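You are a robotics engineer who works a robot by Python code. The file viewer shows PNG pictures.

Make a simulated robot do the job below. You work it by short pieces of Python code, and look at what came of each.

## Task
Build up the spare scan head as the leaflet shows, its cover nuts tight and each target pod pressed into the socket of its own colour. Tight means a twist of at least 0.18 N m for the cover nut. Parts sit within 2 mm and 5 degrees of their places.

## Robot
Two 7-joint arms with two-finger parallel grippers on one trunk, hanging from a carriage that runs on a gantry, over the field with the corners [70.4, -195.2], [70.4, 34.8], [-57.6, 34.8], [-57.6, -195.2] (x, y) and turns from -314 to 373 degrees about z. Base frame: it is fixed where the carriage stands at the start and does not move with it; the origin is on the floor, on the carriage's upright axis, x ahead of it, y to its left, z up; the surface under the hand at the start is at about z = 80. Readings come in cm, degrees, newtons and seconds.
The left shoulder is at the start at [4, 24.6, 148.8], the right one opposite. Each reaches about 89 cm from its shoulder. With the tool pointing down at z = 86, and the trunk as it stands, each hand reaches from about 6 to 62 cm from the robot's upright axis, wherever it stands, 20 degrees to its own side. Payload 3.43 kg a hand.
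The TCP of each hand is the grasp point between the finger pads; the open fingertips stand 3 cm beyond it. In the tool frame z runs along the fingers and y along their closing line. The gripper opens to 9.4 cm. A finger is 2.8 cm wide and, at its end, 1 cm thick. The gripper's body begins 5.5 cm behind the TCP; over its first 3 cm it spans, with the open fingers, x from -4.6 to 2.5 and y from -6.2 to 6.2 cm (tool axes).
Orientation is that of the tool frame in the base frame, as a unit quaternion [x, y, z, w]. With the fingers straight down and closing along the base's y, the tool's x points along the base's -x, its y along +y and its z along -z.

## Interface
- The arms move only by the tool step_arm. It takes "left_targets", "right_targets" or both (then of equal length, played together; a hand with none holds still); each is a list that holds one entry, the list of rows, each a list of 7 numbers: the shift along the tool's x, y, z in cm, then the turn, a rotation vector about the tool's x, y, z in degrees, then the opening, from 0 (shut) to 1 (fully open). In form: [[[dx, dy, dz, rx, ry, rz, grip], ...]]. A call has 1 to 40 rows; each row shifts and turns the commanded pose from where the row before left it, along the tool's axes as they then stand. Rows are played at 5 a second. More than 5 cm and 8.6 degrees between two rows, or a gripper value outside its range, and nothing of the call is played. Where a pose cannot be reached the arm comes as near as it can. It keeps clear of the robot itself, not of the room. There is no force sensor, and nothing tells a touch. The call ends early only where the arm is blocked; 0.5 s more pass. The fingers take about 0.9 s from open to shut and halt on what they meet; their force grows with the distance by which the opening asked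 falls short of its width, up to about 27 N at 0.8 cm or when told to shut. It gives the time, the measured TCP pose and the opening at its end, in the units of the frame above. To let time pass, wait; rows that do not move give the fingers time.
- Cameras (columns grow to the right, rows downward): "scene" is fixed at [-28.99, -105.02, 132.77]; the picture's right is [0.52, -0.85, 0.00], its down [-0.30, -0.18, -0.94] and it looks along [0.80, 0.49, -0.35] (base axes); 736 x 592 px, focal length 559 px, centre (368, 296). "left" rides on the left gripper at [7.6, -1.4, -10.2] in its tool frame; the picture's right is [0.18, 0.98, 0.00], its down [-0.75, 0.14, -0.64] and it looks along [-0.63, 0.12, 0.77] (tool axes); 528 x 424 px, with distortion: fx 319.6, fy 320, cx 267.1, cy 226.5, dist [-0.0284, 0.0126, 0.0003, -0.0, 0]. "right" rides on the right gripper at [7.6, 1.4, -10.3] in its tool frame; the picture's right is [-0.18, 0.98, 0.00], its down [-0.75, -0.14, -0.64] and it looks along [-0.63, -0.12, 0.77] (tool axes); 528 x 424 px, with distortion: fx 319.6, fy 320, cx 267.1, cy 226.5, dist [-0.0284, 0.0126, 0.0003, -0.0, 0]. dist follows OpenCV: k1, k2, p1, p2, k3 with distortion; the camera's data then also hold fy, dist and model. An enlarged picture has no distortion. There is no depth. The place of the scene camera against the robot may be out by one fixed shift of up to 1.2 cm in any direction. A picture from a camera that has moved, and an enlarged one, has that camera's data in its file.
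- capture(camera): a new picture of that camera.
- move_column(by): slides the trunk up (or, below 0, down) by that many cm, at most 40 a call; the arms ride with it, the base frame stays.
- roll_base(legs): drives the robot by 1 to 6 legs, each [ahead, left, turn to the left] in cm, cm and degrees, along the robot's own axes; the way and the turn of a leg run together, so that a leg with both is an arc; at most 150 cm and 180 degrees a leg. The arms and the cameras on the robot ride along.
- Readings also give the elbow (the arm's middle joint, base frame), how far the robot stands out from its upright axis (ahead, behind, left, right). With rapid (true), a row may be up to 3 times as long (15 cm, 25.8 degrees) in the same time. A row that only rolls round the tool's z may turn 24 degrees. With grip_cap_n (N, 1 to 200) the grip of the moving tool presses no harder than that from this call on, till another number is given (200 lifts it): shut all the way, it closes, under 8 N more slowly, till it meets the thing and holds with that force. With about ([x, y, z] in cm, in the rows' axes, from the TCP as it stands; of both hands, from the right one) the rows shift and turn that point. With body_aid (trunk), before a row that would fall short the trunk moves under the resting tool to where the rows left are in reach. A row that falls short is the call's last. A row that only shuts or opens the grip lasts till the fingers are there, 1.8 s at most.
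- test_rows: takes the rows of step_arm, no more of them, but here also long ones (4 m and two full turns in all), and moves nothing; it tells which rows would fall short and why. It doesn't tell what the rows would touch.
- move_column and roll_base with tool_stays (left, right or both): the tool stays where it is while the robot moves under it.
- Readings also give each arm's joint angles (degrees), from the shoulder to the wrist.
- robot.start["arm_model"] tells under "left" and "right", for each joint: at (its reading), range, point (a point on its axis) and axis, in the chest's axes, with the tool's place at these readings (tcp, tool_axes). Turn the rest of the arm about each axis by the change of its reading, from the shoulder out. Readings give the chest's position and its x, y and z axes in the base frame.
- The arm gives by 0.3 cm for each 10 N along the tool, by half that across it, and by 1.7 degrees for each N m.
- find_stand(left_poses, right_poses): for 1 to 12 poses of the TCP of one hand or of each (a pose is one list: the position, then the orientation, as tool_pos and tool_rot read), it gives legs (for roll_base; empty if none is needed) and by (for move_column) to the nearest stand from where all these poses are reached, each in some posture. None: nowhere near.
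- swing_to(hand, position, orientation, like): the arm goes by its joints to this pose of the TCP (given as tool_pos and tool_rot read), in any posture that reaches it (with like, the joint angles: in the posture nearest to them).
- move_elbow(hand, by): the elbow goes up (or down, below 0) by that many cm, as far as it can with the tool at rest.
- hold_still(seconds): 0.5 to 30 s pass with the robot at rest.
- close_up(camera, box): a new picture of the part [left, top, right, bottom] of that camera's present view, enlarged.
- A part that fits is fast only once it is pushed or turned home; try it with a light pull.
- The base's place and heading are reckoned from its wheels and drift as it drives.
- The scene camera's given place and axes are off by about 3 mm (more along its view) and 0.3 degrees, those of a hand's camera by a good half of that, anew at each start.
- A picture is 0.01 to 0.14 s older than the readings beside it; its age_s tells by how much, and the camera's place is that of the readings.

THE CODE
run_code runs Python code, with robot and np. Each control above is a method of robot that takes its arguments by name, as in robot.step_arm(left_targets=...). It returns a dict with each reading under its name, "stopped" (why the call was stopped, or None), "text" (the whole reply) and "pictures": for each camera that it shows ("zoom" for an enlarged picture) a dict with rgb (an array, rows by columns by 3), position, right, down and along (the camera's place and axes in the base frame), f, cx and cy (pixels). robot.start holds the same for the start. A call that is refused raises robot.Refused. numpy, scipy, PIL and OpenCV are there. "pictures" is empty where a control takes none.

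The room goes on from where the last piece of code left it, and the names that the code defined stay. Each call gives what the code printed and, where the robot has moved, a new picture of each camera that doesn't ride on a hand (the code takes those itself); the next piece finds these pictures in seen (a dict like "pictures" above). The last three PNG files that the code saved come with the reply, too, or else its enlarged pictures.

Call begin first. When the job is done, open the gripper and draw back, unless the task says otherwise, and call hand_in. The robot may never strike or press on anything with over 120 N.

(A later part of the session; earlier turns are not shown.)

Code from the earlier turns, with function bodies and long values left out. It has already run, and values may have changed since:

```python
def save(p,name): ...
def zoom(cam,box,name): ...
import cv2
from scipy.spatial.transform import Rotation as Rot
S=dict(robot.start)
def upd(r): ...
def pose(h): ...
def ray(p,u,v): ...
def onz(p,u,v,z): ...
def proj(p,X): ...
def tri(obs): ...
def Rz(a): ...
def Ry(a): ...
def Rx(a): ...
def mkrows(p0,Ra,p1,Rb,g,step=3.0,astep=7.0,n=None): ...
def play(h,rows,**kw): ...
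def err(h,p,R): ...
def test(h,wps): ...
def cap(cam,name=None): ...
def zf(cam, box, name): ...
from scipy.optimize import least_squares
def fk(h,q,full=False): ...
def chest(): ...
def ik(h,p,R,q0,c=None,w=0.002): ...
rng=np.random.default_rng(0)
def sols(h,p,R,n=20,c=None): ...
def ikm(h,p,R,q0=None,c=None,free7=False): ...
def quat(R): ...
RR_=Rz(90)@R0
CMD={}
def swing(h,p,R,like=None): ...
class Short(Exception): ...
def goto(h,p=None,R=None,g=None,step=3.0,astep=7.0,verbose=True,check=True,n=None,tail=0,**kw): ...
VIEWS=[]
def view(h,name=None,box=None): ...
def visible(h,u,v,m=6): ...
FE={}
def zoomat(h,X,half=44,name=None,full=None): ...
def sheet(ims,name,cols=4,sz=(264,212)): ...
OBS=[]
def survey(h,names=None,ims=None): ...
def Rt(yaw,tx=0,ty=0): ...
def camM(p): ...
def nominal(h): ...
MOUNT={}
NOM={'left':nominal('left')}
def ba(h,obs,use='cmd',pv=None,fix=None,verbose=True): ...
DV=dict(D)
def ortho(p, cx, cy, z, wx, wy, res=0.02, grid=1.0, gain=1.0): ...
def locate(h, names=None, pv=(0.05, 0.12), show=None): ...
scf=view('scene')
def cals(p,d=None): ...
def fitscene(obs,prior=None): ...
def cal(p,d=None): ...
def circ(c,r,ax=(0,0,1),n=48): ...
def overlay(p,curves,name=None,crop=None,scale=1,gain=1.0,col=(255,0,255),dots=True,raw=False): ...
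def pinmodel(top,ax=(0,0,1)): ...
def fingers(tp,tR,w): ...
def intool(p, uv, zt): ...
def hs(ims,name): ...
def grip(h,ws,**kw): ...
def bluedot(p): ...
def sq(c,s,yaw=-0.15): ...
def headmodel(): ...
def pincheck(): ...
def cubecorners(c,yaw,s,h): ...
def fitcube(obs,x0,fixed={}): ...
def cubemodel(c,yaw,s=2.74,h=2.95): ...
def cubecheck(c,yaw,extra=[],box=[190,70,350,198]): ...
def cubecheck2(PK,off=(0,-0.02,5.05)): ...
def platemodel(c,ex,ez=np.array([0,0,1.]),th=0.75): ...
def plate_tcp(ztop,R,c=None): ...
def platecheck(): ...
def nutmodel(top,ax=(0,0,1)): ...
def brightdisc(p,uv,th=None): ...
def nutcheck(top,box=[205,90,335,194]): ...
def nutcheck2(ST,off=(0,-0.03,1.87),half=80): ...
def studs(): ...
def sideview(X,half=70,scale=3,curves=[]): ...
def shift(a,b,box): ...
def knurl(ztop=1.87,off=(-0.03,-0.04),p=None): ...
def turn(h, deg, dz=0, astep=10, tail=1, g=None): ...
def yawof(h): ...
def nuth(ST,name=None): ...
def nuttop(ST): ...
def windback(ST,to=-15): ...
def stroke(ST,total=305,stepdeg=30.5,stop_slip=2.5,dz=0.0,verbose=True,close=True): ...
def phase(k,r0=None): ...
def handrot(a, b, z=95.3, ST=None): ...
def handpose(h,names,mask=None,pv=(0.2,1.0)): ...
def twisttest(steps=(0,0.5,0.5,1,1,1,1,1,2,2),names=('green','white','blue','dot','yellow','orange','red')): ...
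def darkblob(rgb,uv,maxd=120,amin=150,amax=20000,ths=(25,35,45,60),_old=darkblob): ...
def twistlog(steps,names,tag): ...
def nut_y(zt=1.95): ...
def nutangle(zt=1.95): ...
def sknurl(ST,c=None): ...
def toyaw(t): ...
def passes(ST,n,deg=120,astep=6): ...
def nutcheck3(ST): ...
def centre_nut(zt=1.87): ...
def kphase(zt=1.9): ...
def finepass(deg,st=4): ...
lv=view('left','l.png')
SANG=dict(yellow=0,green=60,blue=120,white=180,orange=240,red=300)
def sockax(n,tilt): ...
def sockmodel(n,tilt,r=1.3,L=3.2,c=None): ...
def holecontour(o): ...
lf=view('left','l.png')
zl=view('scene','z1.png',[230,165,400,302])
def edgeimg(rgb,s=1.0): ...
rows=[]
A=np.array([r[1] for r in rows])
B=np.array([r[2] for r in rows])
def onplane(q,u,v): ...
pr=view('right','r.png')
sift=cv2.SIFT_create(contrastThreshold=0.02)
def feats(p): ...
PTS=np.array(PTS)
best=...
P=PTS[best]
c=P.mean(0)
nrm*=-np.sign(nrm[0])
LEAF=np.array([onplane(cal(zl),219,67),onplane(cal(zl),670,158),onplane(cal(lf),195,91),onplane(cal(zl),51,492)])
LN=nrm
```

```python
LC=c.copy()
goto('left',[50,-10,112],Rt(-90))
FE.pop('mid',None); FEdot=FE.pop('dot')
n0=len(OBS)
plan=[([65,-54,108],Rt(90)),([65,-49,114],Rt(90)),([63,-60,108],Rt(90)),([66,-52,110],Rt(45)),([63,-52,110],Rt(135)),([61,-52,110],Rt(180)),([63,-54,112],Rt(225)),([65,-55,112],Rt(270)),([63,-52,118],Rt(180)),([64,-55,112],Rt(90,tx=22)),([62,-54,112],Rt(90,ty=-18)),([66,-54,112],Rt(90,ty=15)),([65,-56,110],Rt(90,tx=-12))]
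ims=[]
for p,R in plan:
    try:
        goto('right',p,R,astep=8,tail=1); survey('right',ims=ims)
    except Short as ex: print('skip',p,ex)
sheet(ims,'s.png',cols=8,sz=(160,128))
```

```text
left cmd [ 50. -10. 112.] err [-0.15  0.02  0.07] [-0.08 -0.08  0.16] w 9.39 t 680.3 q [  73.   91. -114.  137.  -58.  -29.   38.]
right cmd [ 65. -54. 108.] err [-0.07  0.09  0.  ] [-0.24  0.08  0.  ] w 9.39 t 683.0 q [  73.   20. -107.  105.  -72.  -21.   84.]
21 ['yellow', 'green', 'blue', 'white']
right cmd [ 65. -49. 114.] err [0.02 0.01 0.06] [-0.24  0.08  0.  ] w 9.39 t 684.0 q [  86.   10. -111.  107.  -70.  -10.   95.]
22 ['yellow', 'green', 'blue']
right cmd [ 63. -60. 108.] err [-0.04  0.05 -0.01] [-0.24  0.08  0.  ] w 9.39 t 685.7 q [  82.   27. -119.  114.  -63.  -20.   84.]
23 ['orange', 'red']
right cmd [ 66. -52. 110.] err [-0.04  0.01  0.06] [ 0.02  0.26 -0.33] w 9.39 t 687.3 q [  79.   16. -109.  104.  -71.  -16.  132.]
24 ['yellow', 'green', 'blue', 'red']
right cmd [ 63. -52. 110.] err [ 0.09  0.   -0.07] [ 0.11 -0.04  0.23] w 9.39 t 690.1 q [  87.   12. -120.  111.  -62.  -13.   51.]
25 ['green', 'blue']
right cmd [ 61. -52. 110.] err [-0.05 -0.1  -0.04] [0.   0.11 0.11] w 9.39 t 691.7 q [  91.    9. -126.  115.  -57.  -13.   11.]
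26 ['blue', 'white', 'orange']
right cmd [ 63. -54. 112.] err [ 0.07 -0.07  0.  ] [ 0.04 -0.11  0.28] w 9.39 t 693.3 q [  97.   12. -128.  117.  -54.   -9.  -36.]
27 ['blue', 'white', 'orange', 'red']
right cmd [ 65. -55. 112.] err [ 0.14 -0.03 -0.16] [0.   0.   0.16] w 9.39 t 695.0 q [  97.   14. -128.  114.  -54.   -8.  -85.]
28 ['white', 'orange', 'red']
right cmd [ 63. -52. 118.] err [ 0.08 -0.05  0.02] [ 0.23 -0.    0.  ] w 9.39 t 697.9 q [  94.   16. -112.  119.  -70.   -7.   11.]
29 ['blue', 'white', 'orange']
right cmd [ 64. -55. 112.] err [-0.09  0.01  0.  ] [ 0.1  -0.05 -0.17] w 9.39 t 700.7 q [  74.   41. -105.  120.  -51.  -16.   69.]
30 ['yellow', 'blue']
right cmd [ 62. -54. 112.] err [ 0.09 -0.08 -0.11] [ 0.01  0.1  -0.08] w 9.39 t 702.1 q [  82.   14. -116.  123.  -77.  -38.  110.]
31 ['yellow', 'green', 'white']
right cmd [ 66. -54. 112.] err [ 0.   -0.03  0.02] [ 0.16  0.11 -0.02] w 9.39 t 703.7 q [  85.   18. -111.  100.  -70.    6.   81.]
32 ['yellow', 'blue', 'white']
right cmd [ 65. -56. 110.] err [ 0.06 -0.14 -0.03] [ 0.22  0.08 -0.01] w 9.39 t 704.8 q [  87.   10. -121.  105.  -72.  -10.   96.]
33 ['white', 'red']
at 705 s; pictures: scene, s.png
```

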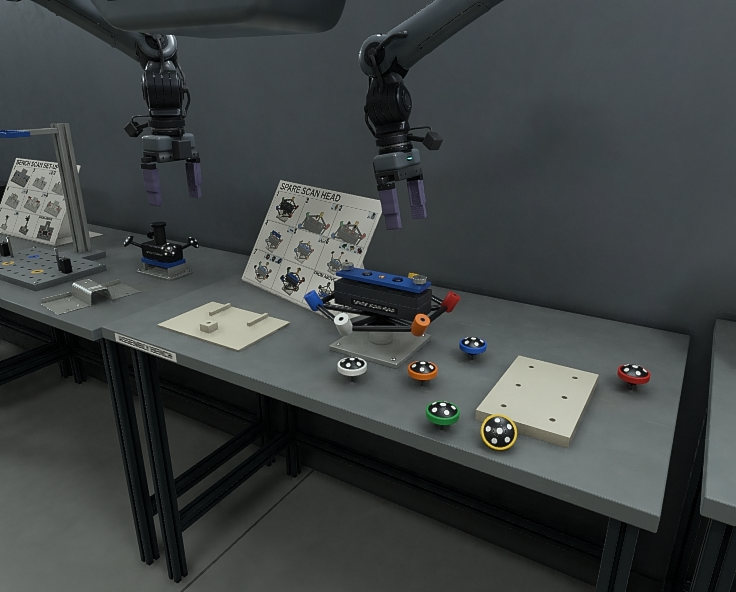

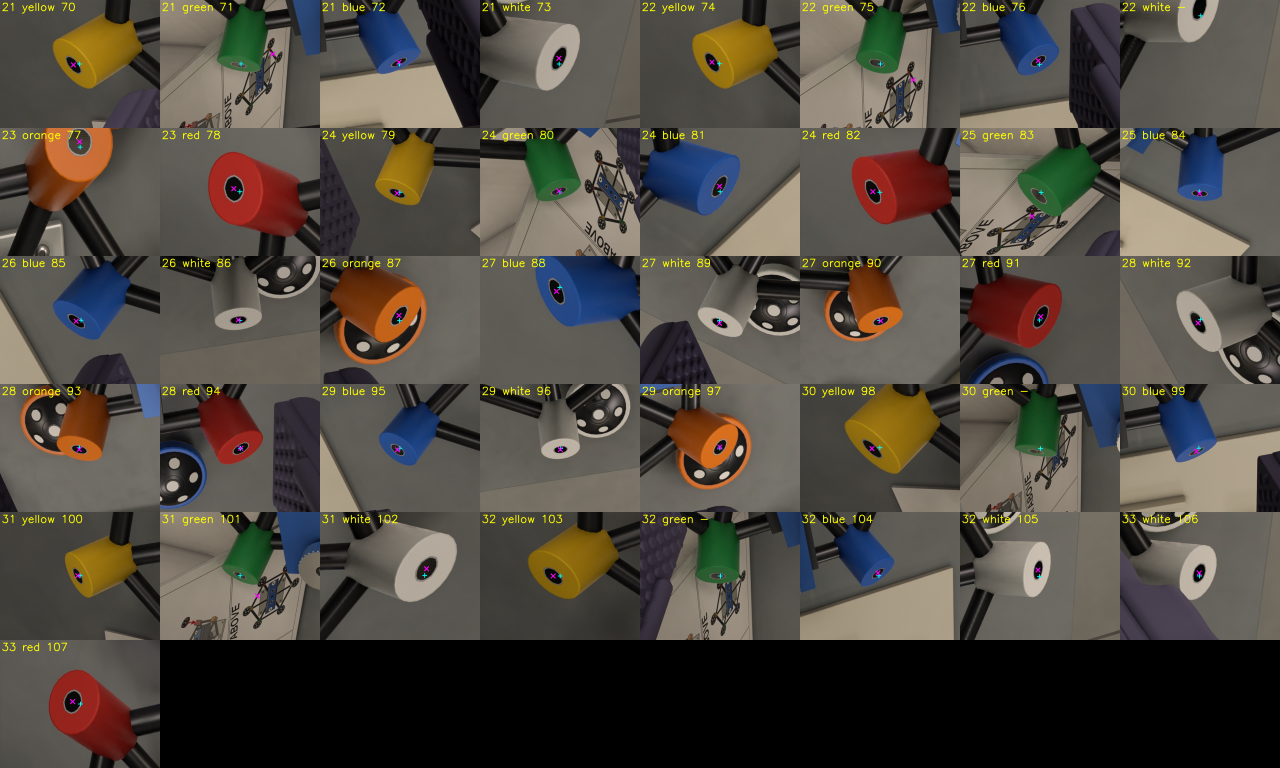

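```python
def hexpts(x): return {n:np.array([x[0]+x[3]*np.cos(np.radians(a+x[4])),x[1]+x[3]*np.sin(np.radians(a+x[4])),x[2]]) for n,a in SANG.items()}
s=least_squares(lambda x:np.concatenate([hexpts(x)[n]-FE[n] for n in SANG]),[64.8,-51.2,91.6,14.9,0]); print(s.x,np.abs(s.fun).max()); HEX=s.x.copy()
NOM['right']=nominal('right')
robs=[o for i,o in enumerate(OBS) if i>=n0 and i not in(71,75,83,101,80,77)]
def ba2(h,obs,pv=(0.04,0.1)):
    vids=sorted({o['p']['vid'] for o in obs}); t0,Rm0=NOM[h]
    def unpack(x): return t0+x[:3],Rm0@Rot.from_rotvec(np.radians(x[3:6])).as_matrix(),hexpts(HEX+np.r_[x[6:9],0,x[9]]),{v:x[10+6*i:][:6] for i,v in enumerate(vids)}
    def f(x,raw=False):
        t,Rm,P,D=unpack(x); res=[]
        for o in obs:
            p=o['p']; tp,tR=p['cmd']; tp=tp+D[p['vid']][:3]; tR=Rot.from_rotvec(np.radians(D[p['vid']][3:])).as_matrix()@tR
            c=(tR@Rm).T@(P[o['n']]-tp-tR@t); xy=np.array([(o['uv'][0]-p['cx'])/p['f'],(o['uv'][1]-p['cy'])/p['f']]); res+=list((c[:2]/c[2]-xy)*c[2])
        if raw: return np.array(res)
        return np.r_[np.array(res)/0.012,x[:3]/0.25,x[3:6]/0.3,x[6:9]/0.06,x[9]/0.15,np.concatenate([np.r_[D[v][:3]/pv[0],D[v][3:]/pv[1]] for v in vids])]
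    s=least_squares(f,np.zeros(10+6*len(vids)),loss='soft_l1',f_scale=2); t,Rm,P,D=unpack(s.x)
    print('rms',f(s.x,True).std(),'mount',s.x[:6],'hex',s.x[6:10],'dev',np.array(list(D.values())).std(0)); return t,Rm,D
t,Rm,D=ba2('right',robs); MOUNT['right']=(t,Rm); DV.update(D); print(t)
FE.update(hexpts(HEX))
goto('right',[50,-74,104],Rt(90),astep=8)
goto('right',[45,-77,97],Rt(90),tail=2)
g0=view('right','r.png'); tp,tR=CMD['right']
overlay(g0,fingers(tp,tR,9.39),'r.png',scale=2,dots=False,gain=1.3)
PODS=dict(green=np.array([43.1,-75.3,85.3]),white=np.array([48.5,-54.5,85.3]),orange=np.array([54,-66.3,85.3]),blue=np.array([68.3,-70.7,85.3]),yellow=np.array([42.5,-85.5,83]),red=np.array([71,-99.5,85.3]))
g1=zoomat('right',PODS['green']-[0,0,1],half=70,name='z1.png',full=g0)
sg=zoomat('scene',PODS['green']-[0,3,2],half=61,name='z2.png')
```

```text
[ 64.787 -51.211  91.609  14.908  -0.187] 0.05709972443368372
nominal [  7.606   1.448 -10.231] [0.077 0.089 0.072]
rms 0.0038472745537069873 mount [-0.157  0.031  0.197  0.132  0.119  0.224] hex [ 0.042 -0.052  0.047  0.163] dev [0.024 0.04  0.032 0.106 0.067 0.144]
[  7.448   1.479 -10.034]
right cmd [ 50. -74. 104.] err [ 0.03 -0.09  0.06] [-0.16  0.32  0.32] w 9.39 t 707.0 q [  68.   60. -124.  130.  -50.  -41.   58.]
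right cmd [ 45. -77.  97.] err [-0.03 -0.13  0.14] [-0.16  0.32  0.24] w 9.39 t 708.2 q [  52.   64. -124.  121.  -28.  -44.   35.]
at 708 s; pictures: scene, r.png, z1.png, z2.png
```

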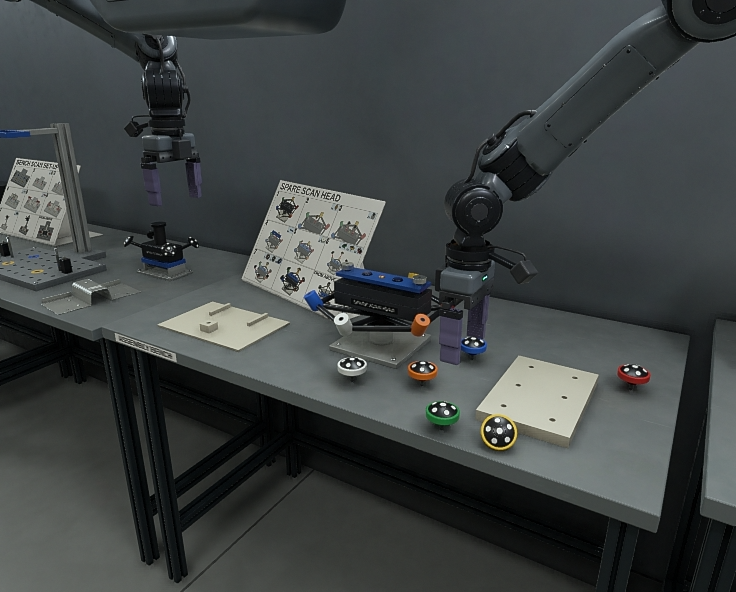

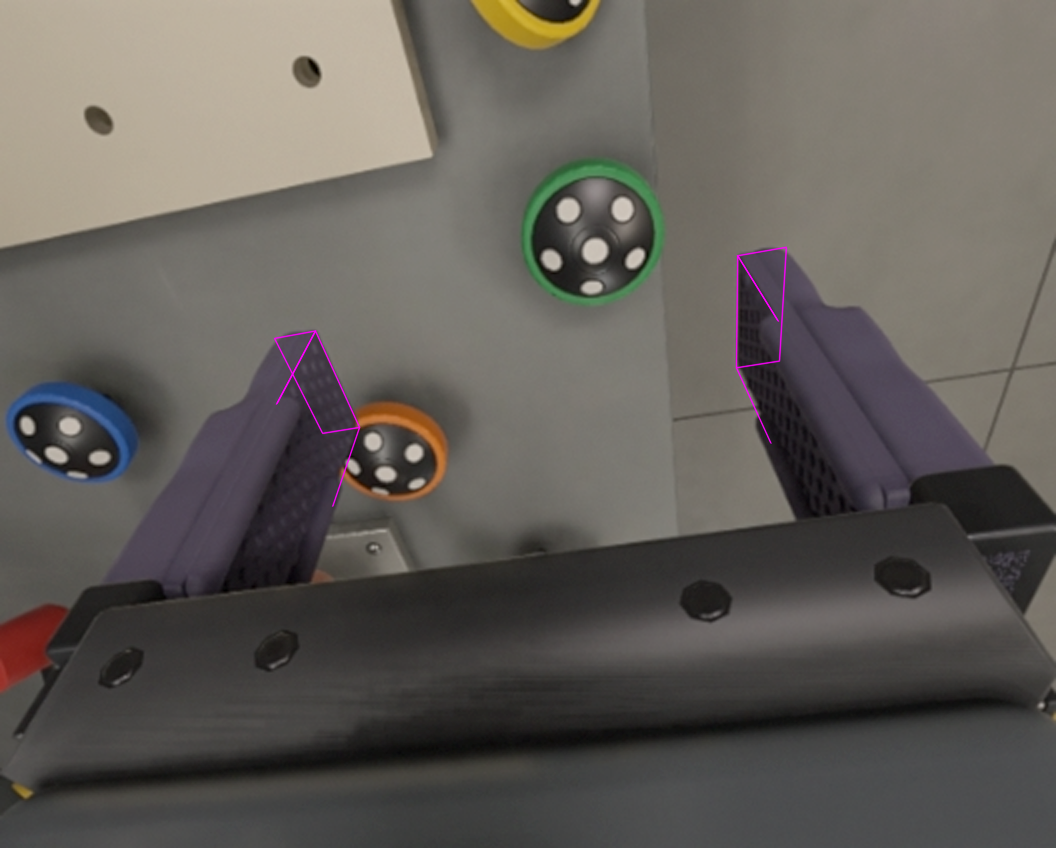

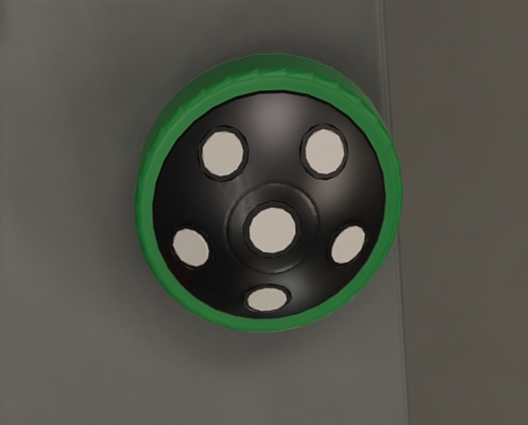

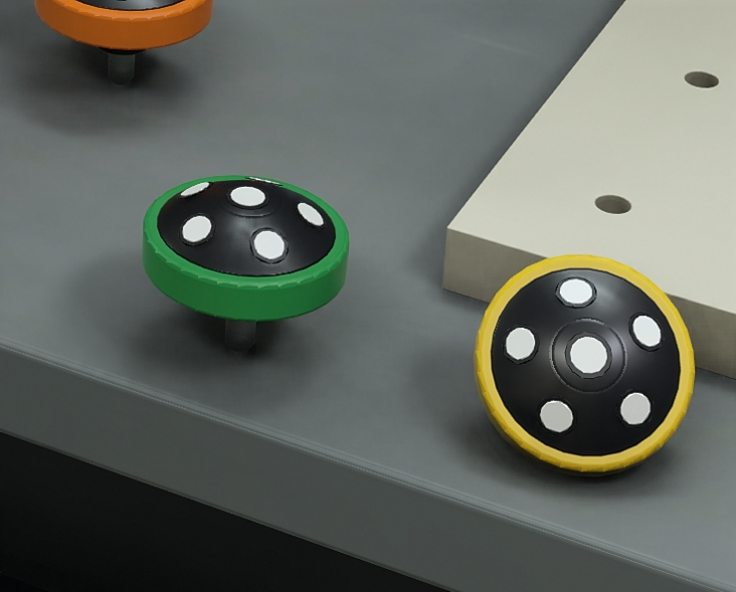

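```python
def dots(p,cen=None,rad=None,amin=60):
    r=cv2.GaussianBlur(p['rgb'],(0,0),0.8).astype(np.float32); g=r.min(2); out=[]
    for th in(110,80,55,40,150):
        nl,lab,st,ce=cv2.connectedComponentsWithStats((g>th).astype(np.uint8))
        for i in range(1,nl):
            a=st[i,4]; x,y,w,h=st[i,:4]
            if a<amin or a>9000 or x==0 or y==0 or x+w>=g.shape[1] or y+h>=g.shape[0]: continue
            if cen is not None and np.linalg.norm(ce[i]-cen)>rad: continue
            if any(np.linalg.norm(ce[i]-o[0])<8 for o in out): continue
            x0,y0=max(x-8,0),max(y-8,0); sl=(slice(y0,y+h+8),slice(x0,x+w+8)); m=(lab[sl]==i).astype(np.uint8); gg=g[sl]
            ring=(cv2.dilate(m,np.ones((9,9),np.uint8))-cv2.dilate(m,np.ones((5,5),np.uint8)))>0
            inner=np.median(gg[m>0]); outer=np.median(r[sl].max(2)[ring])
            if outer>0.55*inner: continue
            mm=((gg>(inner+outer)/2)&(cv2.dilate(m,np.ones((5,5),np.uint8))>0)).astype(np.uint8)
            cs=cv2.findContours(mm,cv2.RETR_EXTERNAL,cv2.CHAIN_APPROX_NONE)[0]
            if not cs: continue
            c=max(cs,key=len)
            if len(c)<12: continue
            el=cv2.fitEllipse(c); ea=np.pi*(el[1][0]+1)*(el[1][1]+1)/4
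            if not 0.88<mm.sum()/ea<1.1 or np.std(gg[cv2.erode(mm,np.ones((3,3),np.uint8))>0])>0.12*inner: continue
            ys,xs=np.nonzero(mm); out.append((np.array([xs.mean()+x0,ys.mean()+y0]),mm.sum(),el[1]))
    return out
gv=[g1]
for p,R in[([44,-76,97],Rt(180)),([44,-73,97],Rt(45))]:
    goto('right',p,R,astep=8,tail=2); gv.append(zoomat('right',PODS['green']-[0,0,1],half=70))
ims=[]
for p in gv+[sg]:
    ds=dots(p); im=p['rgb'].copy()
    for i,d in enumerate(ds): cv2.putText(im,str(i),tuple(int(x) for x in d[0]),0,0.7,(255,0,255),2)
    print([d[0].round(1).tolist() for d in ds]); ims.append(im)
sheet(ims,'s.png',cols=2,sz=(660,530))
```

```text
right cmd [ 44. -76.  97.] err [-0.07  0.06 -0.05] [-0.23  0.    0.  ] w 9.39 t 711.2 q [  50.   63. -125.  122.  -27.  -46.  -54.]
right cmd [ 44. -73.  97.] err [-0.08 -0.05 -0.1 ] [ 0.04 -0.11 -0.08] w 9.39 t 715.0 q [  31.   62. -101.  122.  -36.  -52.   80.]
[[324.2, 151.2], [222.2, 153.2], [272.0, 229.8], [347.7, 244.2], [190.6, 247.0], [266.8, 299.0]]
[[220.4, 138.7], [319.4, 169.2], [166.4, 222.9], [250.5, 230.1], [319.9, 267.7], [229.2, 297.9]]
[[251.8, 97.7], [354.9, 152.6], [180.2, 187.7], [272.0, 208.1], [340.4, 268.0], [237.8, 287.5]]
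[[194.6, 188.6], [247.5, 195.7], [309.9, 213.6], [196.4, 228.3], [268.8, 244.4], [575.6, 291.0], [646.5, 330.5], [519.9, 342.9], [588.1, 354.6], [635.1, 408.0], [556.1, 415.6]]
at 715 s; pictures: scene, s.png
```

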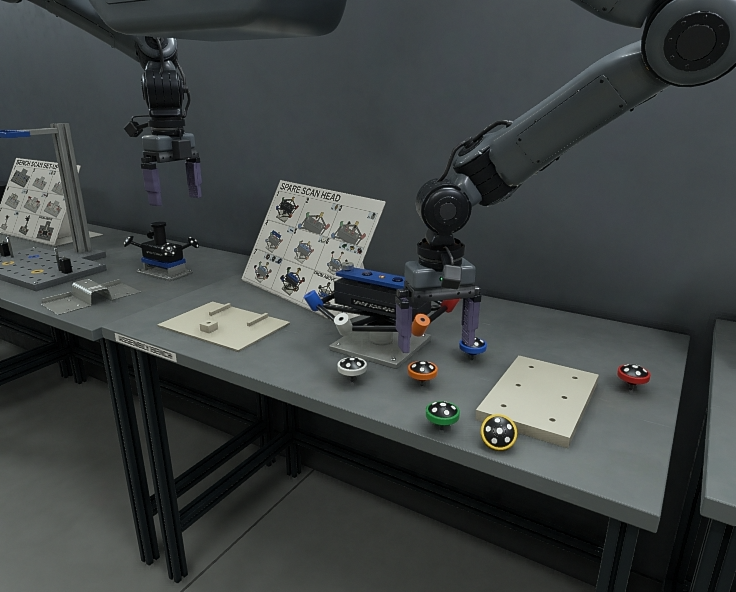

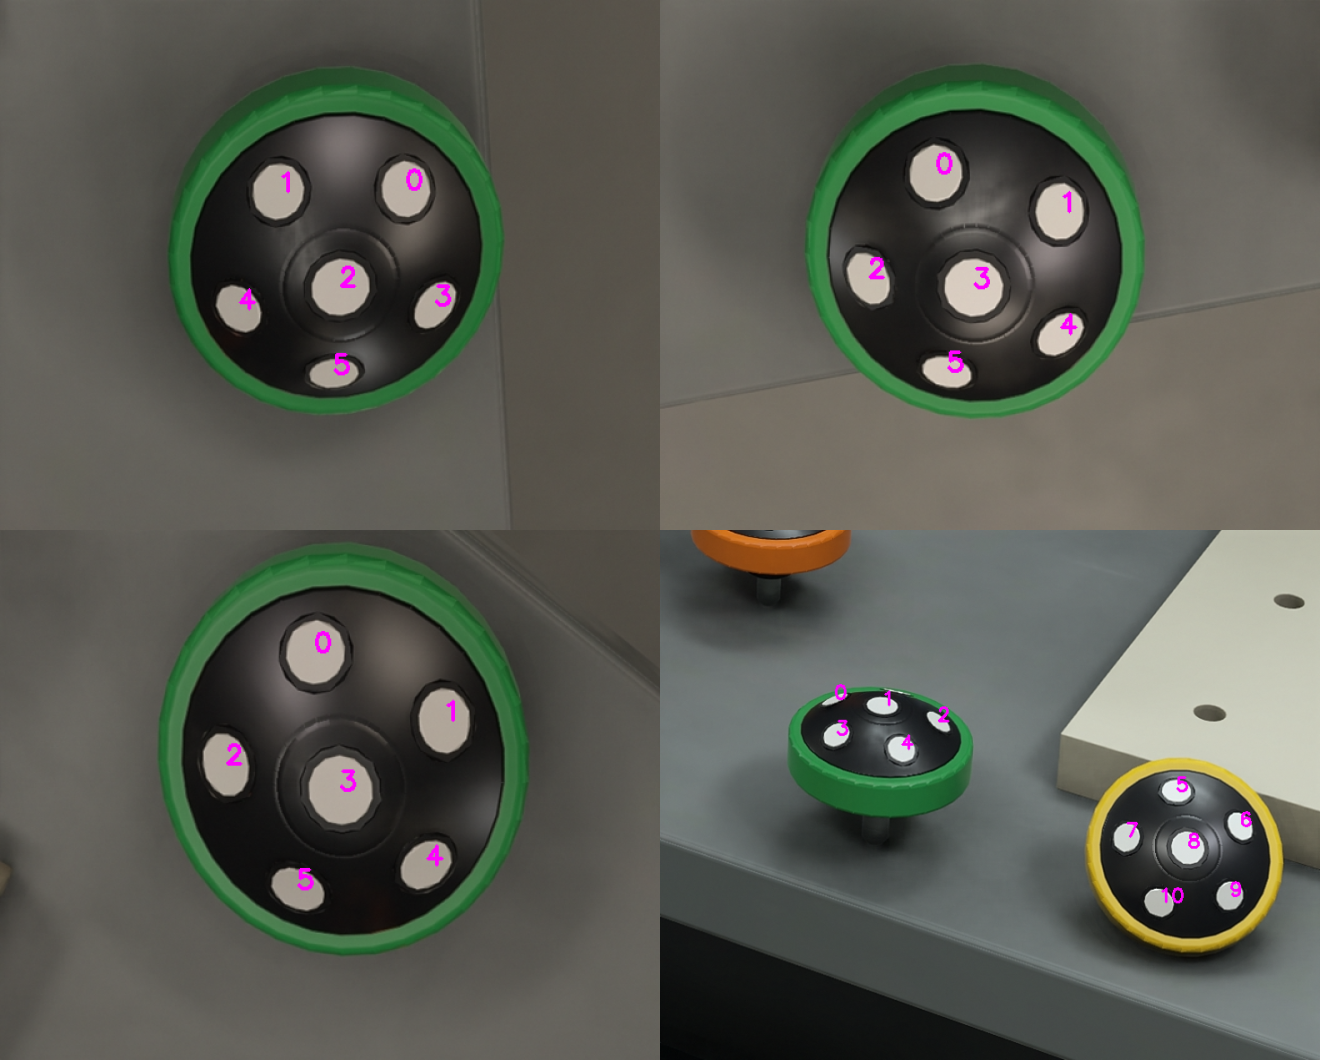

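```python
PR,PD=1.6,0.5
def axof(a,b,R=np.eye(3)): return R@Rot.from_rotvec(np.radians([a,b,0])).as_matrix()
def poddots(top,Rp,ph,pr=None,pd=None):
    pr=PR if pr is None else pr; pd=PD if pd is None else pd
    an=np.radians(ph+72*np.arange(5)); L=np.vstack([[0,0,0],np.c_[pr*np.cos(an),pr*np.sin(an),np.full(5,-pd)]]); return top+L@Rp.T
def podres(obs,top,Rp,ph,offs=None,pr=None,pd=None):
    X=poddots(top,Rp,ph,pr,pd); res=[]
    for j,(q,uvs,w) in enumerate(obs):
        P_=proj(q,X+(0 if offs is None else offs[j])); sc_=((top-q['position'])@q['along'])/q['f']
        for uv in uvs: res+=list((P_[np.argmin(np.linalg.norm(P_-uv,axis=1))]-uv)*sc_*w)
    return np.array(res)
obs=[(cal(p),[d[0] for d in dots(p)],1) for p in gv]+[(cal(sg),[d[0] for d in dots(sg)][1:5],0.6)]
top0=tri([(obs[0][0],*obs[0][1][2]),(obs[1][0],*obs[1][1][3]),(obs[2][0],*obs[2][1][3]),(obs[3][0],*obs[3][1][0])]); print(top0)
best=None
for ph in range(0,72,12):
    f=lambda x:np.r_[podres(obs,x[:3],axof(x[3],x[4]),x[5],x[8:].reshape(-1,3),x[6],x[7])/0.004,x[8:]/0.06]
    s=least_squares(f,np.r_[top0[0],0,0,ph,1.6,0.5,np.zeros(12)])
    if best is None or s.cost<best.cost: best=s
print(best.x,best.cost); PR,PD=best.x[6:8]; GT=best.x[:3]; goffs=best.x[8:].reshape(-1,3)
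PROF=[(0,0.42),(1.05,2.25),(1.05,2.5),(2.1,2.55),(3.3,0.9),(3.3,0.39),(4.9,0.39)]
def podmodel(top,ax=(0,0,1),n=40): ax=np.array(ax,float); return [circ(top-ax*d,r,ax,n) for d,r in PROF]
sw=zoomat('scene',PODS['blue']-[0,0,2],half=61)
hs([overlay(sg,podmodel(GT+goffs[3]),None,crop=(GT-[0,0,2.3],140),scale=2.5,gain=1.5),overlay(gv[2],podmodel(GT+goffs[2]),None,scale=1.5,gain=1.5)],'s.png')
```

```text
(array([ 43.011, -75.098,  84.814]), [0.026, 0.029, 0.024, 0.045])
[ 43.009 -75.081  84.752  -0.115   0.067   8.381   1.636   0.449  -0.002   0.011  -0.067  -0.002  -0.02   -0.025  -0.011  -0.014   0.014   0.017
   0.024   0.076] 9.858497103753411
at 715 s; pictures: s.png
```

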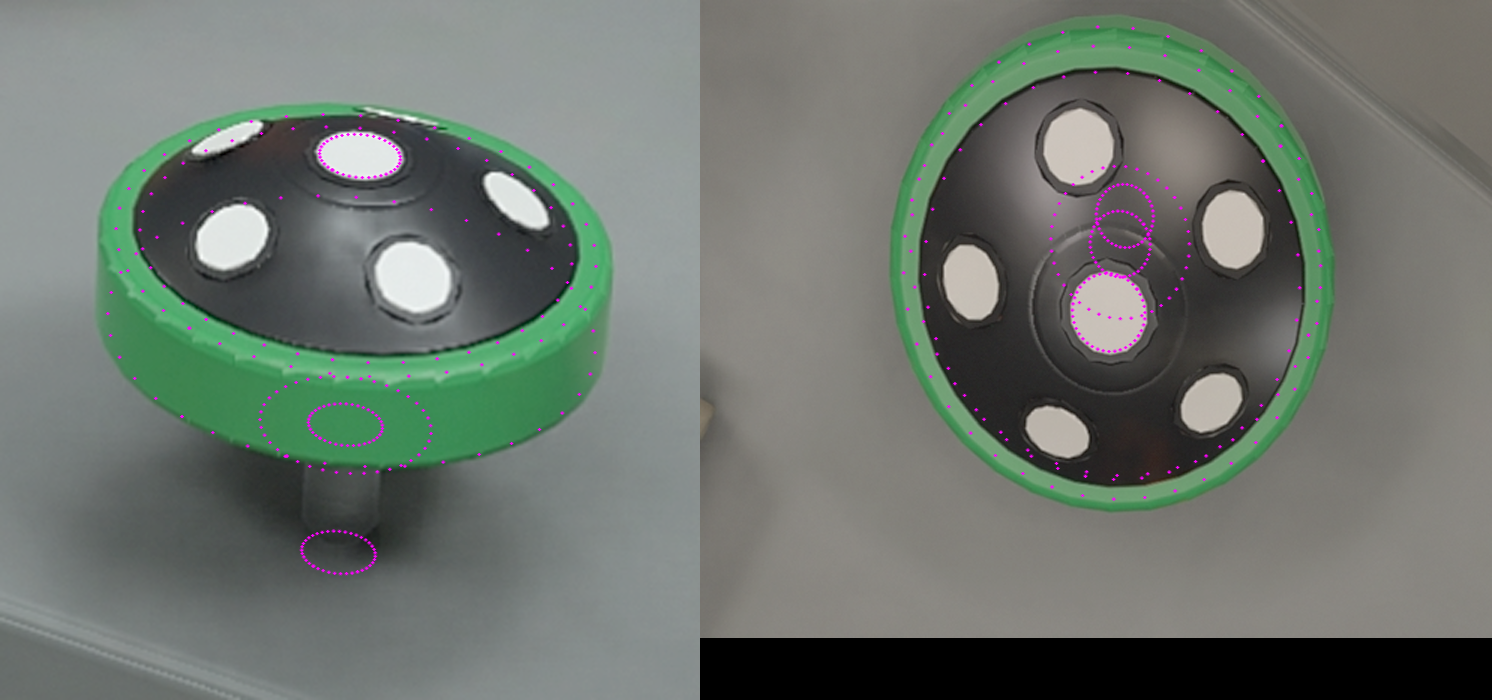

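```python
PROF=[(0,0.42),(1.03,2.28),(1.05,2.6),(2.05,2.62),(3.2,0.9),(3.2,0.4),(4.5,0.4),(4.68,0.22)]
def frame(ax):
    ax=np.array(ax,float); ax/=np.linalg.norm(ax); a=np.cross([0.1,1,0.05],ax); a/=np.linalg.norm(a); return np.c_[a,np.cross(ax,a),ax]
def podfit(views,top0,ax0=(0,0,1),axsd=20,sd=3.0,verbose=True,raw=False):
    obs=[]
    for p in views:
        q=p if raw else cal(p); c=proj(q,np.array(top0)-0.4*np.array(ax0))[0]; sc_=q['f']/((top0-q['position'])@q['along'])
        ds=dots(p,c,3.4*sc_,amin=0.08*sc_**2)
        ds=[d for d in ds if 0.55<max(d[2])/sc_<1.15 and min(d[2])/max(d[2])>0.22]
        obs.append((q,[d[0] for d in ds],0.6 if p['hand']=='scene' else 1))
    R0_=frame(ax0); best=None; n=len(obs)
    q,uvs,_=obs[0]; starts=[np.array(top0,float)]
    for uv in uvs:
        o,d=ray(q,*uv); starts.append(o+d*((top0-o)@d))
    for st in starts:
      for ph in range(0,72,18):
        def f(x):
            offs=x[6:].reshape(-1,3) if n>1 else None
            return np.r_[podres(obs,x[:3],axof(x[3],x[4],R0_),x[5],offs)/0.006,x[6:]/0.06,x[3:5]/axsd,(x[:3]-top0)/sd]
        s=least_squares(f,np.r_[st,0,0,ph,np.zeros(3*n if n>1 else 0)],loss='soft_l1',f_scale=3,max_nfev=40)
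        if best is None or s.cost<best.cost: best=s
    x=best.x; ax=axof(x[3],x[4],R0_)[:,2]
    if verbose: print('top',x[:3],'axis',ax,'tilt',round(np.degrees(np.arccos(np.clip(ax[2],-1,1))),1),'dots',[len(o[1]) for o in obs],'cost',round(best.cost,1))
    return x[:3],ax,best.cost,[len(o[1]) for o in obs]
POD={'green':(GT,np.array([0,0,1.]))}
def lookpod(n,p,R,ax0=(0,0,1)):
    goto('right',p,R,astep=8,tail=2,verbose=False)
    z=zoomat('right',PODS[n]-[0,0,0.7],half=70); s=zoomat('scene',PODS[n]-[0,0,2],half=61,full=scf)
    t,a,c,k=podfit([z,s],PODS[n],ax0); POD[n]=(t,a)
    return [overlay(z,podmodel(t,a),None,gain=1.3),overlay(s,podmodel(t,a),None,crop=(t-2.3*a,140),scale=1.5,gain=1.4)]
ims=lookpod('yellow',[44,-86,98],Rt(120),ax0=(-0.7,-0.2,0.68))
goto('right',[55,-88,102],Rt(90),verbose=False); tv=view('right','r.png')
PODS['red']=np.array([71,-99.5,84.8]); ims+=lookpod('red',[68,-99,99],Rt(90))
PODS['blue']=np.array([68.3,-70.7,84.8]); ims+=lookpod('blue',[67,-76,102],Rt(90))
PODS['orange']=np.array([54,-66.3,84.8]); ims+=lookpod('orange',[53,-71,102],Rt(75))
PODS['white']=np.array([48.5,-54.5,84.8]); ims+=lookpod('white',[46,-60,102],Rt(70))
sheet(ims,'s.png',cols=4,sz=(380,340))
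```

```text
top [ 42.631 -84.553  83.526] axis [-0.689 -0.264  0.675] tilt 47.5 dots [5, 6] cost 3.9
top [ 72.619 -99.213  84.722] axis [-0.003 -0.001  1.   ] tilt 0.2 dots [6, 4] cost 6.7
top [ 68.638 -70.16   84.691] axis [-0.001 -0.004  1.   ] tilt 0.3 dots [6, 4] cost 5.5
top [ 53.957 -66.211  84.77 ] axis [0.002 0.001 1.   ] tilt 0.2 dots [6, 4] cost 3.8
top [ 48.503 -54.487  84.818] axis [ 0.001 -0.003  1.   ] tilt 0.2 dots [6, 4] cost 6.0
at 726 s; pictures: scene, r.png, s.png
```

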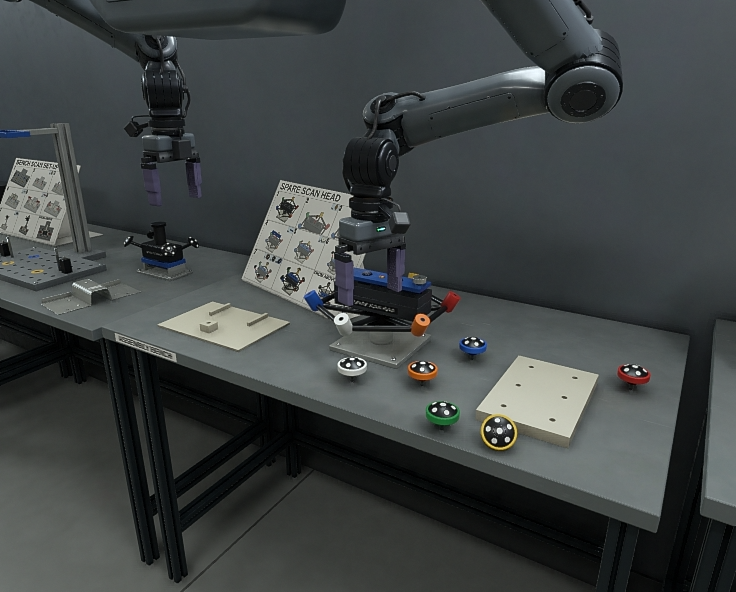

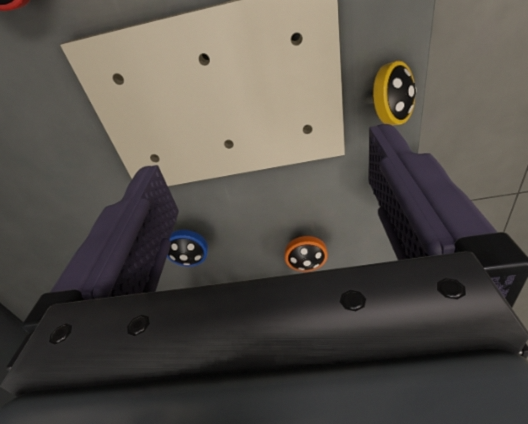

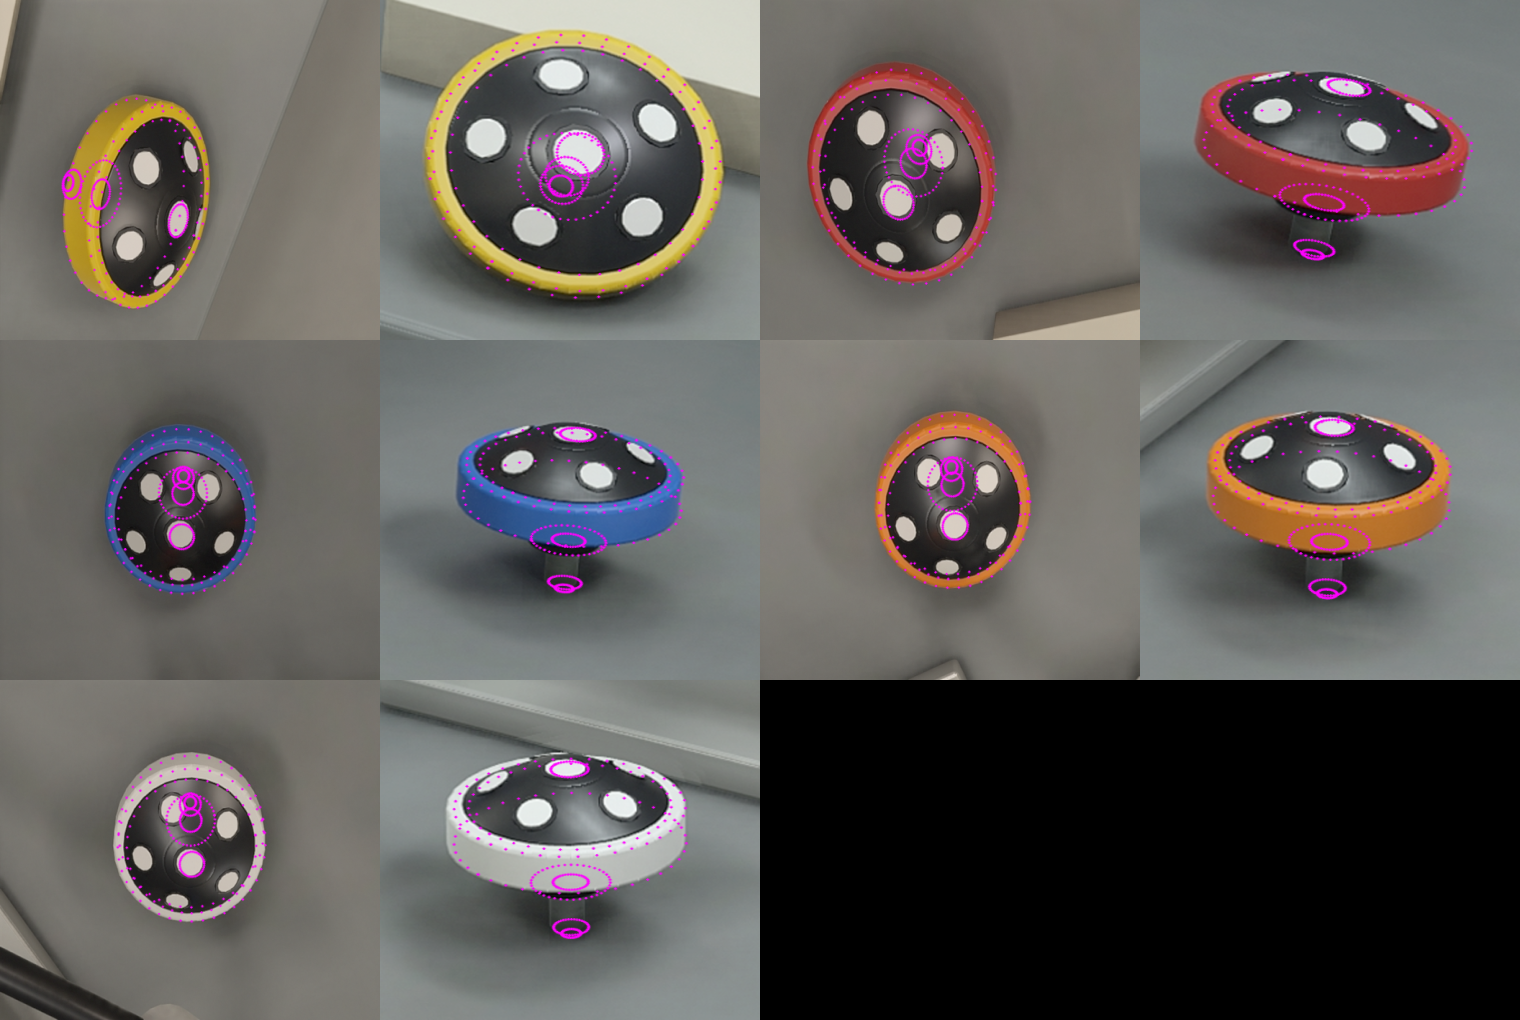

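```python
Xc,e=tri([(cal(tv),345,155),(cal(sg),447,229)]); print(Xc,e)
T2=onz(cal(tv),61,44,Xc[2]); print(T2)
TRAY=(np.array([Xc[0],T2[1],80]),np.array([T2[0],Xc[1],Xc[2]]))
def boxpts(x,y,z,d=0.6):
    g=np.stack(np.meshgrid(*[np.linspace(a,b,max(2,int(np.ceil((b-a)/d))+1)) for a,b in(x,y,z)],indexing='ij'),-1)
    m=np.zeros(g.shape[:3],bool); m[[0,-1]]=1; m[:,[0,-1]]=1; m[:,:,[0,-1]]=1; return g[m]
def handpts(h,w):
    P={}; s_=1 if h=='right' else -1
    P['finger']=np.vstack([boxpts((-1.4,1.4),sorted((s*w/2,s*(w/2+1.0))),(0.3,3.0),0.5) for s in(-1,1)]+[boxpts((-1.5,1.5),sorted((s*(w/2-0.1),s*(w/2+1.6))),(-5.5,0.3),0.5) for s in(-1,1)])
    P['body']=np.vstack([boxpts((-4.6,2.5),(-6.2,6.2),(-8.5,-5.5)),boxpts((-4.8,3.2),(-6.2,6.2),(-12,-8.5),0.9),boxpts((-4.8,4.8),(-4.8,4.8),(-24,-12),1.2)])
    u=rng.normal(size=(250,3)); u/=np.linalg.norm(u,axis=1)[:,None]
    P['cam']=np.vstack([np.array([8.8,1.6*s_,-11.6])+3.3*u,boxpts((3,9),(-1.5+s_,1.5+s_),(-17,-11),1.0)])
    return P
def sd_box(P,lo,hi):
    q=np.maximum(np.array(lo)-P,P-np.array(hi)); return np.linalg.norm(np.maximum(q,0),axis=1)+np.minimum(q.max(1),0)
def sd_cyl(P,a,b,r):
    a=np.array(a);L=np.linalg.norm(b-a);u=(b-a)/L; t=(P-a)@u; rr=np.linalg.norm(P-a-np.outer(t,u),axis=1)
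    q=np.c_[rr-r,np.maximum(-t,t-L)]; return np.linalg.norm(np.maximum(q,0),axis=1)+np.minimum(q.max(1),0)
ORDER=['yellow','green','blue','white','orange','red']
def env(P,pods,skip=()):
    D={'table':P[:,2]-80.1,'tray':sd_box(P,*TRAY),'head':sd_box(P,[61.6,-61.3,88],[67.95,-41.2,96.9]),'base':sd_box(P,[56.5,-59.5,80],[73,-43,81.2])}
    for i,n in enumerate(ORDER):
        ax=sockax(n,30); b=FE[n]-2.7*ax; m=ORDER[(i+1)%6]; b2=FE[m]-2.7*sockax(m,30)
        D['sock_'+n]=sd_cyl(P,FE[n]-3.4*ax,FE[n],1.39); D['rod_'+n]=np.minimum(sd_cyl(P,b,b2,0.5),sd_cyl(P,b,np.array([64.8,-51.2,87.5]),0.5))
    for n,(t,a) in pods.items(): D['pod_'+n]=np.minimum(sd_cyl(P,t-2.1*a,t-0.9*a,2.65),sd_cyl(P,t-3.2*a,t,1.7))
    u=LEAF[3]-LEAF[2]; u/=np.linalg.norm(u); v=np.cross(LN,u); v*=np.sign(v[2]); L=(P-LEAF[2])@np.c_[u,v,LN]
    D['leaflet']=sd_box(L,[-0.2,-0.5,-8],[42.5,30.3,0]); D['wall']=108-P[:,0]
    return {k:v.min() for k,v in D.items() if k not in skip}
def clearance(h,p,R,w,pods,skip=()):
    best=(99,)
    for part,P in handpts(h,w).items():
        for k,v in env(P@R.T+p,pods,skip).items():
            if v<best[0]: best=(round(float(v),2),part,k)
    return best
RIMD=1.55; RIMZ=1.9
def grasp(top,ax,az,lean):
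    # az: world azimuth toward which the tool leans (camera side)
    e=np.array([np.cos(np.radians(az)),np.sin(np.radians(az)),0]); e=e-(e@ax)*ax; e/=np.linalg.norm(e); l=np.radians(lean)
    up=np.cos(l)*ax+np.sin(l)*e; x=np.cos(l)*e-np.sin(l)*ax; z=-up; R=np.c_[x,np.cross(z,x),z]
    return top-RIMD*ax-RIMZ*z,R
def seated(n,s=0): ax=sockax(n,30); return FE[n]+(3.2+s)*ax,ax
state=dict(POD)
for n in['green','yellow','red','orange','white','blue']:
    oth={k:v for k,v in state.items() if k!=n}; print('==',n)
    for tag,(t,a) in(('pick',POD[n]),('ins',seated(n))):
        line=[]
        for az in range(0,360,30):
            p,R=grasp(t,a,az,30); c=clearance('right',p,R,6.8,oth,skip=('sock_'+n,) if tag=='ins' else ())
            line.append(f"{az}:{c[0]}({c[2][:5]})")
        print(tag,' '.join(line))
    state[n]=seated(n)
```

```text
[ 48.388 -78.73   82.061] [0.068, 0.068]
[ 71.269 -93.602  82.061]
== green
pick 0:1.45(table) 30:1.01(sock_) 60:1.2(sock_) 90:1.45(table) 120:1.45(table) 150:1.45(table) 180:1.45(table) 210:1.28(pod_y) 240:1.45(table) 270:1.45(table) 300:1.45(table) 330:1.42(pod_y)
ins 0:-3.98(leafl) 30:-4.0(leafl) 60:-4.0(leafl) 90:-1.5(leafl) 120:-1.46(leafl) 150:-0.52(leafl) 180:1.14(leafl) 210:0.99(leafl) 240:-0.84(leafl) 270:-1.43(leafl) 300:-3.52(leafl) 330:-3.99(leafl)
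== yellow
pick 0:-0.52(table) 30:0.2(table) 60:-1.12(table) 90:-1.76(table) 120:-2.02(table) 150:-1.82(table) 180:-4.63(table) 210:-6.58(table) 240:-3.56(table) 270:-2.0(table) 300:-1.91(table) 330:-1.35(table)
ins 0:2.23(leafl) 30:-0.63(leafl) 60:-3.07(leafl) 90:-3.97(leafl) 120:-2.51(leafl) 150:0.5(leafl) 180:3.07(rod_y) 210:3.1(rod_y) 240:3.6(rod_y) 270:3.67(rod_r) 300:3.21(rod_r) 330:2.83(wall)
== red
pick 0:1.33(tray) 30:1.27(tray) 60:1.41(table) 90:1.41(table) 120:1.41(table) 150:1.41(table) 180:1.26(tray) 210:1.32(tray) 240:1.41(table) 270:1.41(table) 300:1.41(table) 330:1.41(table)
ins 0:2.89(head) 30:1.56(head) 60:1.27(head) 90:1.95(head) 120:3.07(rod_r) 150:3.1(rod_r) 180:2.49(head) 210:1.41(head) 240:1.4(head) 270:1.95(head) 300:3.41(rod_r) 330:2.98(rod_r)
== orange
pick 0:-1.3(head) 30:-2.96(head) 60:-3.14(head) 90:-1.36(sock_) 120:-1.25(sock_) 150:0.24(sock_) 180:1.46(table) 210:1.47(table) 240:1.46(table) 270:0.97(sock_) 300:-0.29(sock_) 330:-1.05(sock_)
ins 0:2.55(head) 30:3.1(rod_w) 60:3.07(rod_o) 90:1.91(head) 120:1.32(head) 150:1.57(head) 180:2.95(head) 210:2.98(rod_w) 240:3.41(rod_o) 270:1.92(head) 300:1.39(head) 330:1.41(head)
== white
pick 0:-3.16(head) 30:-3.1(head) 60:-1.03(sock_) 90:-1.14(sock_) 120:-1.09(sock_) 150:-0.29(sock_) 180:0.86(sock_) 210:1.5(table) 240:1.5(table) 270:-0.26(pod_o) 300:-0.57(pod_o) 330:-0.77(sock_)
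ins 0:3.07(rod_w) 30:3.1(rod_w) 60:3.6(rod_w) 90:3.67(rod_b) 120:3.21(rod_b) 150:2.98(rod_b) 180:3.41(rod_w) 210:2.98(rod_w) 240:3.22(rod_w) 270:3.67(rod_w) 300:3.6(rod_b) 330:3.1(rod_b)
== blue
pick 0:-1.47(pod_r) 30:-0.95(sock_) 60:-1.06(sock_) 90:-2.81(head) 120:-3.17(head) 150:-1.33(head) 180:-0.8(pod_o) 210:1.37(table) 240:1.38(table) 270:1.38(table) 300:-0.04(pod_r) 330:-1.21(pod_r)
ins 0:2.47(head) 30:1.46(head) 60:1.45(head) 90:2.02(head) 120:3.41(rod_b) 150:2.98(rod_b) 180:2.86(head) 210:1.59(head) 240:1.28(head) 270:2.02(head) 300:3.07(rod_b) 330:3.1(rod_b)
at 726 s; pictures: none, as the robot has not moved
```

```python
def reach(h,p,R,stand):
    c=(np.array([stand[0],stand[1],stand[3]]),Rz(stand[2])); best=(-99,None)
    for q0 in([70,30,-110,100,-60,-20,80],[70,30,-110,100,-60,-20,-60],[35,40,-80,90,-45,-45,100],[35,40,-80,90,-45,-45,-80]):
        q,e,m=ikm(h,p,R,q0=np.array(q0,float),c=c)
        mm=m.min() if e<0.05 else -e
        if mm>best[0]: best=(mm,q)
    return best
here=(30,-47.5,0,154)
opts={'green':([270,300,330,0],[185,195,205]),'yellow':([21],[180,210,240]),'red':([90,180,270,330],[120,150,180,210,270]),'orange':([190,210,240],[0,30,60,180,240]),'white':([210,240],[0,300,330,270]),'blue':([225,240,260],[300,270,330])}
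for n,(pa,ia) in opts.items():
    print(n,'pick',[(az,round(reach('right',*grasp(*POD[n],az,30),here)[0])) for az in pa],'ins',[(az,round(reach('right',*grasp(*seated(n),az,30),here)[0])) for az in ia])
```

```text
green pick [(270, 57), (300, 53), (330, 40), (0, 30)] ins [(185, 1), (195, 6), (205, 9)]
yellow pick [(21, 54)] ins [(180, 22), (210, 30), (240, 21)]
red pick [(90, 41), (180, 50), (270, -4), (330, -6)] ins [(120, 21), (150, 39), (180, 56), (210, 59), (270, 45)]
orange pick [(190, 47), (210, 54), (240, 56)] ins [(0, 41), (30, 36), (60, 32), (180, 42), (240, 52)]
white pick [(210, 54), (240, 55)] ins [(0, 23), (300, 35), (330, 36), (270, 39)]
blue pick [(225, 66), (240, 65), (260, 57)] ins [(300, 19), (270, 31), (330, 4)]
at 726 s; pictures: none, as the robot has not moved
```

```python
oth={k:v for k,v in POD.items() if k!='green'}
for az in(190,195,200,205,210):
    p,R=grasp(*seated('green'),az,30); print(az,clearance('right',p,R,5.3,oth,('sock_green',)),clearance('right',p,R,6.8,oth,('sock_green',)),p,-R[:,2])
for st in[(30,-47.5,0,146),(30,-47.5,0,154),(30,-47.5,0,160),(30,-35,0,154),(30,-25,0,154)]:
    for s in(0,6):
        m,q=reach('right',*grasp(*seated('green',s),200,30),st); print(st,s,round(m),q.round())
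```

```text
190 (1.59, 'finger', 'leaflet') (1.7, 'finger', 'leaflet') [ 72.205 -36.936  94.743] [-0.26   0.356  0.898]
195 (1.38, 'finger', 'leaflet') (1.88, 'finger', 'leaflet') [ 72.221 -37.008  94.775] [-0.251  0.318  0.914]
200 (1.11, 'finger', 'leaflet') (1.59, 'finger', 'leaflet') [ 72.244 -37.082  94.805] [-0.239  0.279  0.93 ]
205 (0.84, 'finger', 'leaflet') (1.3, 'finger', 'leaflet') [ 72.275 -37.157  94.833] [-0.223  0.24   0.945]
210 (0.56, 'finger', 'leaflet') (0.99, 'finger', 'leaflet') [ 72.314 -37.231  94.859] [-0.202  0.201  0.959]
(30, -47.5, 0, 146) 0 12 [ 27. -11. -64.  65.  -2. -95.  43.]
(30, -47.5, 0, 146) 6 8 [  30.  -15.  -63.   65.    4. -100.   36.]
(30, -47.5, 0, 154) 0 8 [ 30. -15. -67.  45. -11. -80.  54.]
(30, -47.5, 0, 154) 6 5 [ 31. -18. -64.  48. -10. -86.  51.]
(30, -47.5, 0, 160) 0 -1 [ 31. -23. -70.  23.  -5. -64.  51.]
(30, -47.5, 0, 160) 6 -1 [ 33. -23. -67.  31.  -8. -72.  51.]
(30, -35, 0, 154) 0 28 [ 24.   5. -61.  70. -27. -84.  62.]
(30, -35, 0, 154) 6 23 [ 23.   3. -59.  76.  -5. -92.  39.]
(30, -25, 0, 154) 0 35 [ 21.  18. -56.  80. -41. -80.  71.]
(30, -25, 0, 154) 6 25 [ 18.  13. -46.  86. -38. -90.  59.]
at 726 s; pictures: none, as the robot has not moved
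```

```python
PL={'green':(270,193),'yellow':(21,200),'red':(150,150),'orange':(210,45),'white':(225,330),'blue':(240,285)}
for st in[(30,-36,0,154),(34,-36,0,154),(36,-38,0,152),(38,-36,0,154),(34,-33,0,152)]:
    print(st,[(n,round(reach('right',*grasp(*POD[n],a,30),st)[0]),round(min(reach('right',*grasp(*seated(n,s),b,30),st)[0] for s in(0,6)))) for n,(a,b) in PL.items()])
```

```text
(30, -36, 0, 154) [('green', 66, 22), ('yellow', 58, 32), ('red', 29, 35), ('orange', 57, 32), ('white', 52, 19), ('blue', 59, 30)]
(34, -36, 0, 154) [('green', 65, 19), ('yellow', 57, 33), ('red', 41, 37), ('orange', 55, 28), ('white', 52, 16), ('blue', 66, 30)]
(36, -38, 0, 152) [('green', 59, 14), ('yellow', 55, 31), ('red', 56, 34), ('orange', 49, 21), ('white', 47, 13), ('blue', 66, 25)]
(38, -36, 0, 154) [('green', 62, 16), ('yellow', 57, 33), ('red', 48, 38), ('orange', 55, 24), ('white', 52, 15), ('blue', 68, 29)]
(34, -33, 0, 152) [('green', 65, 16), ('yellow', 58, 32), ('red', 41, 35), ('orange', 52, 26), ('white', 47, 12), ('blue', 67, 28)]
at 726 s; pictures: none, as the robot has not moved
```

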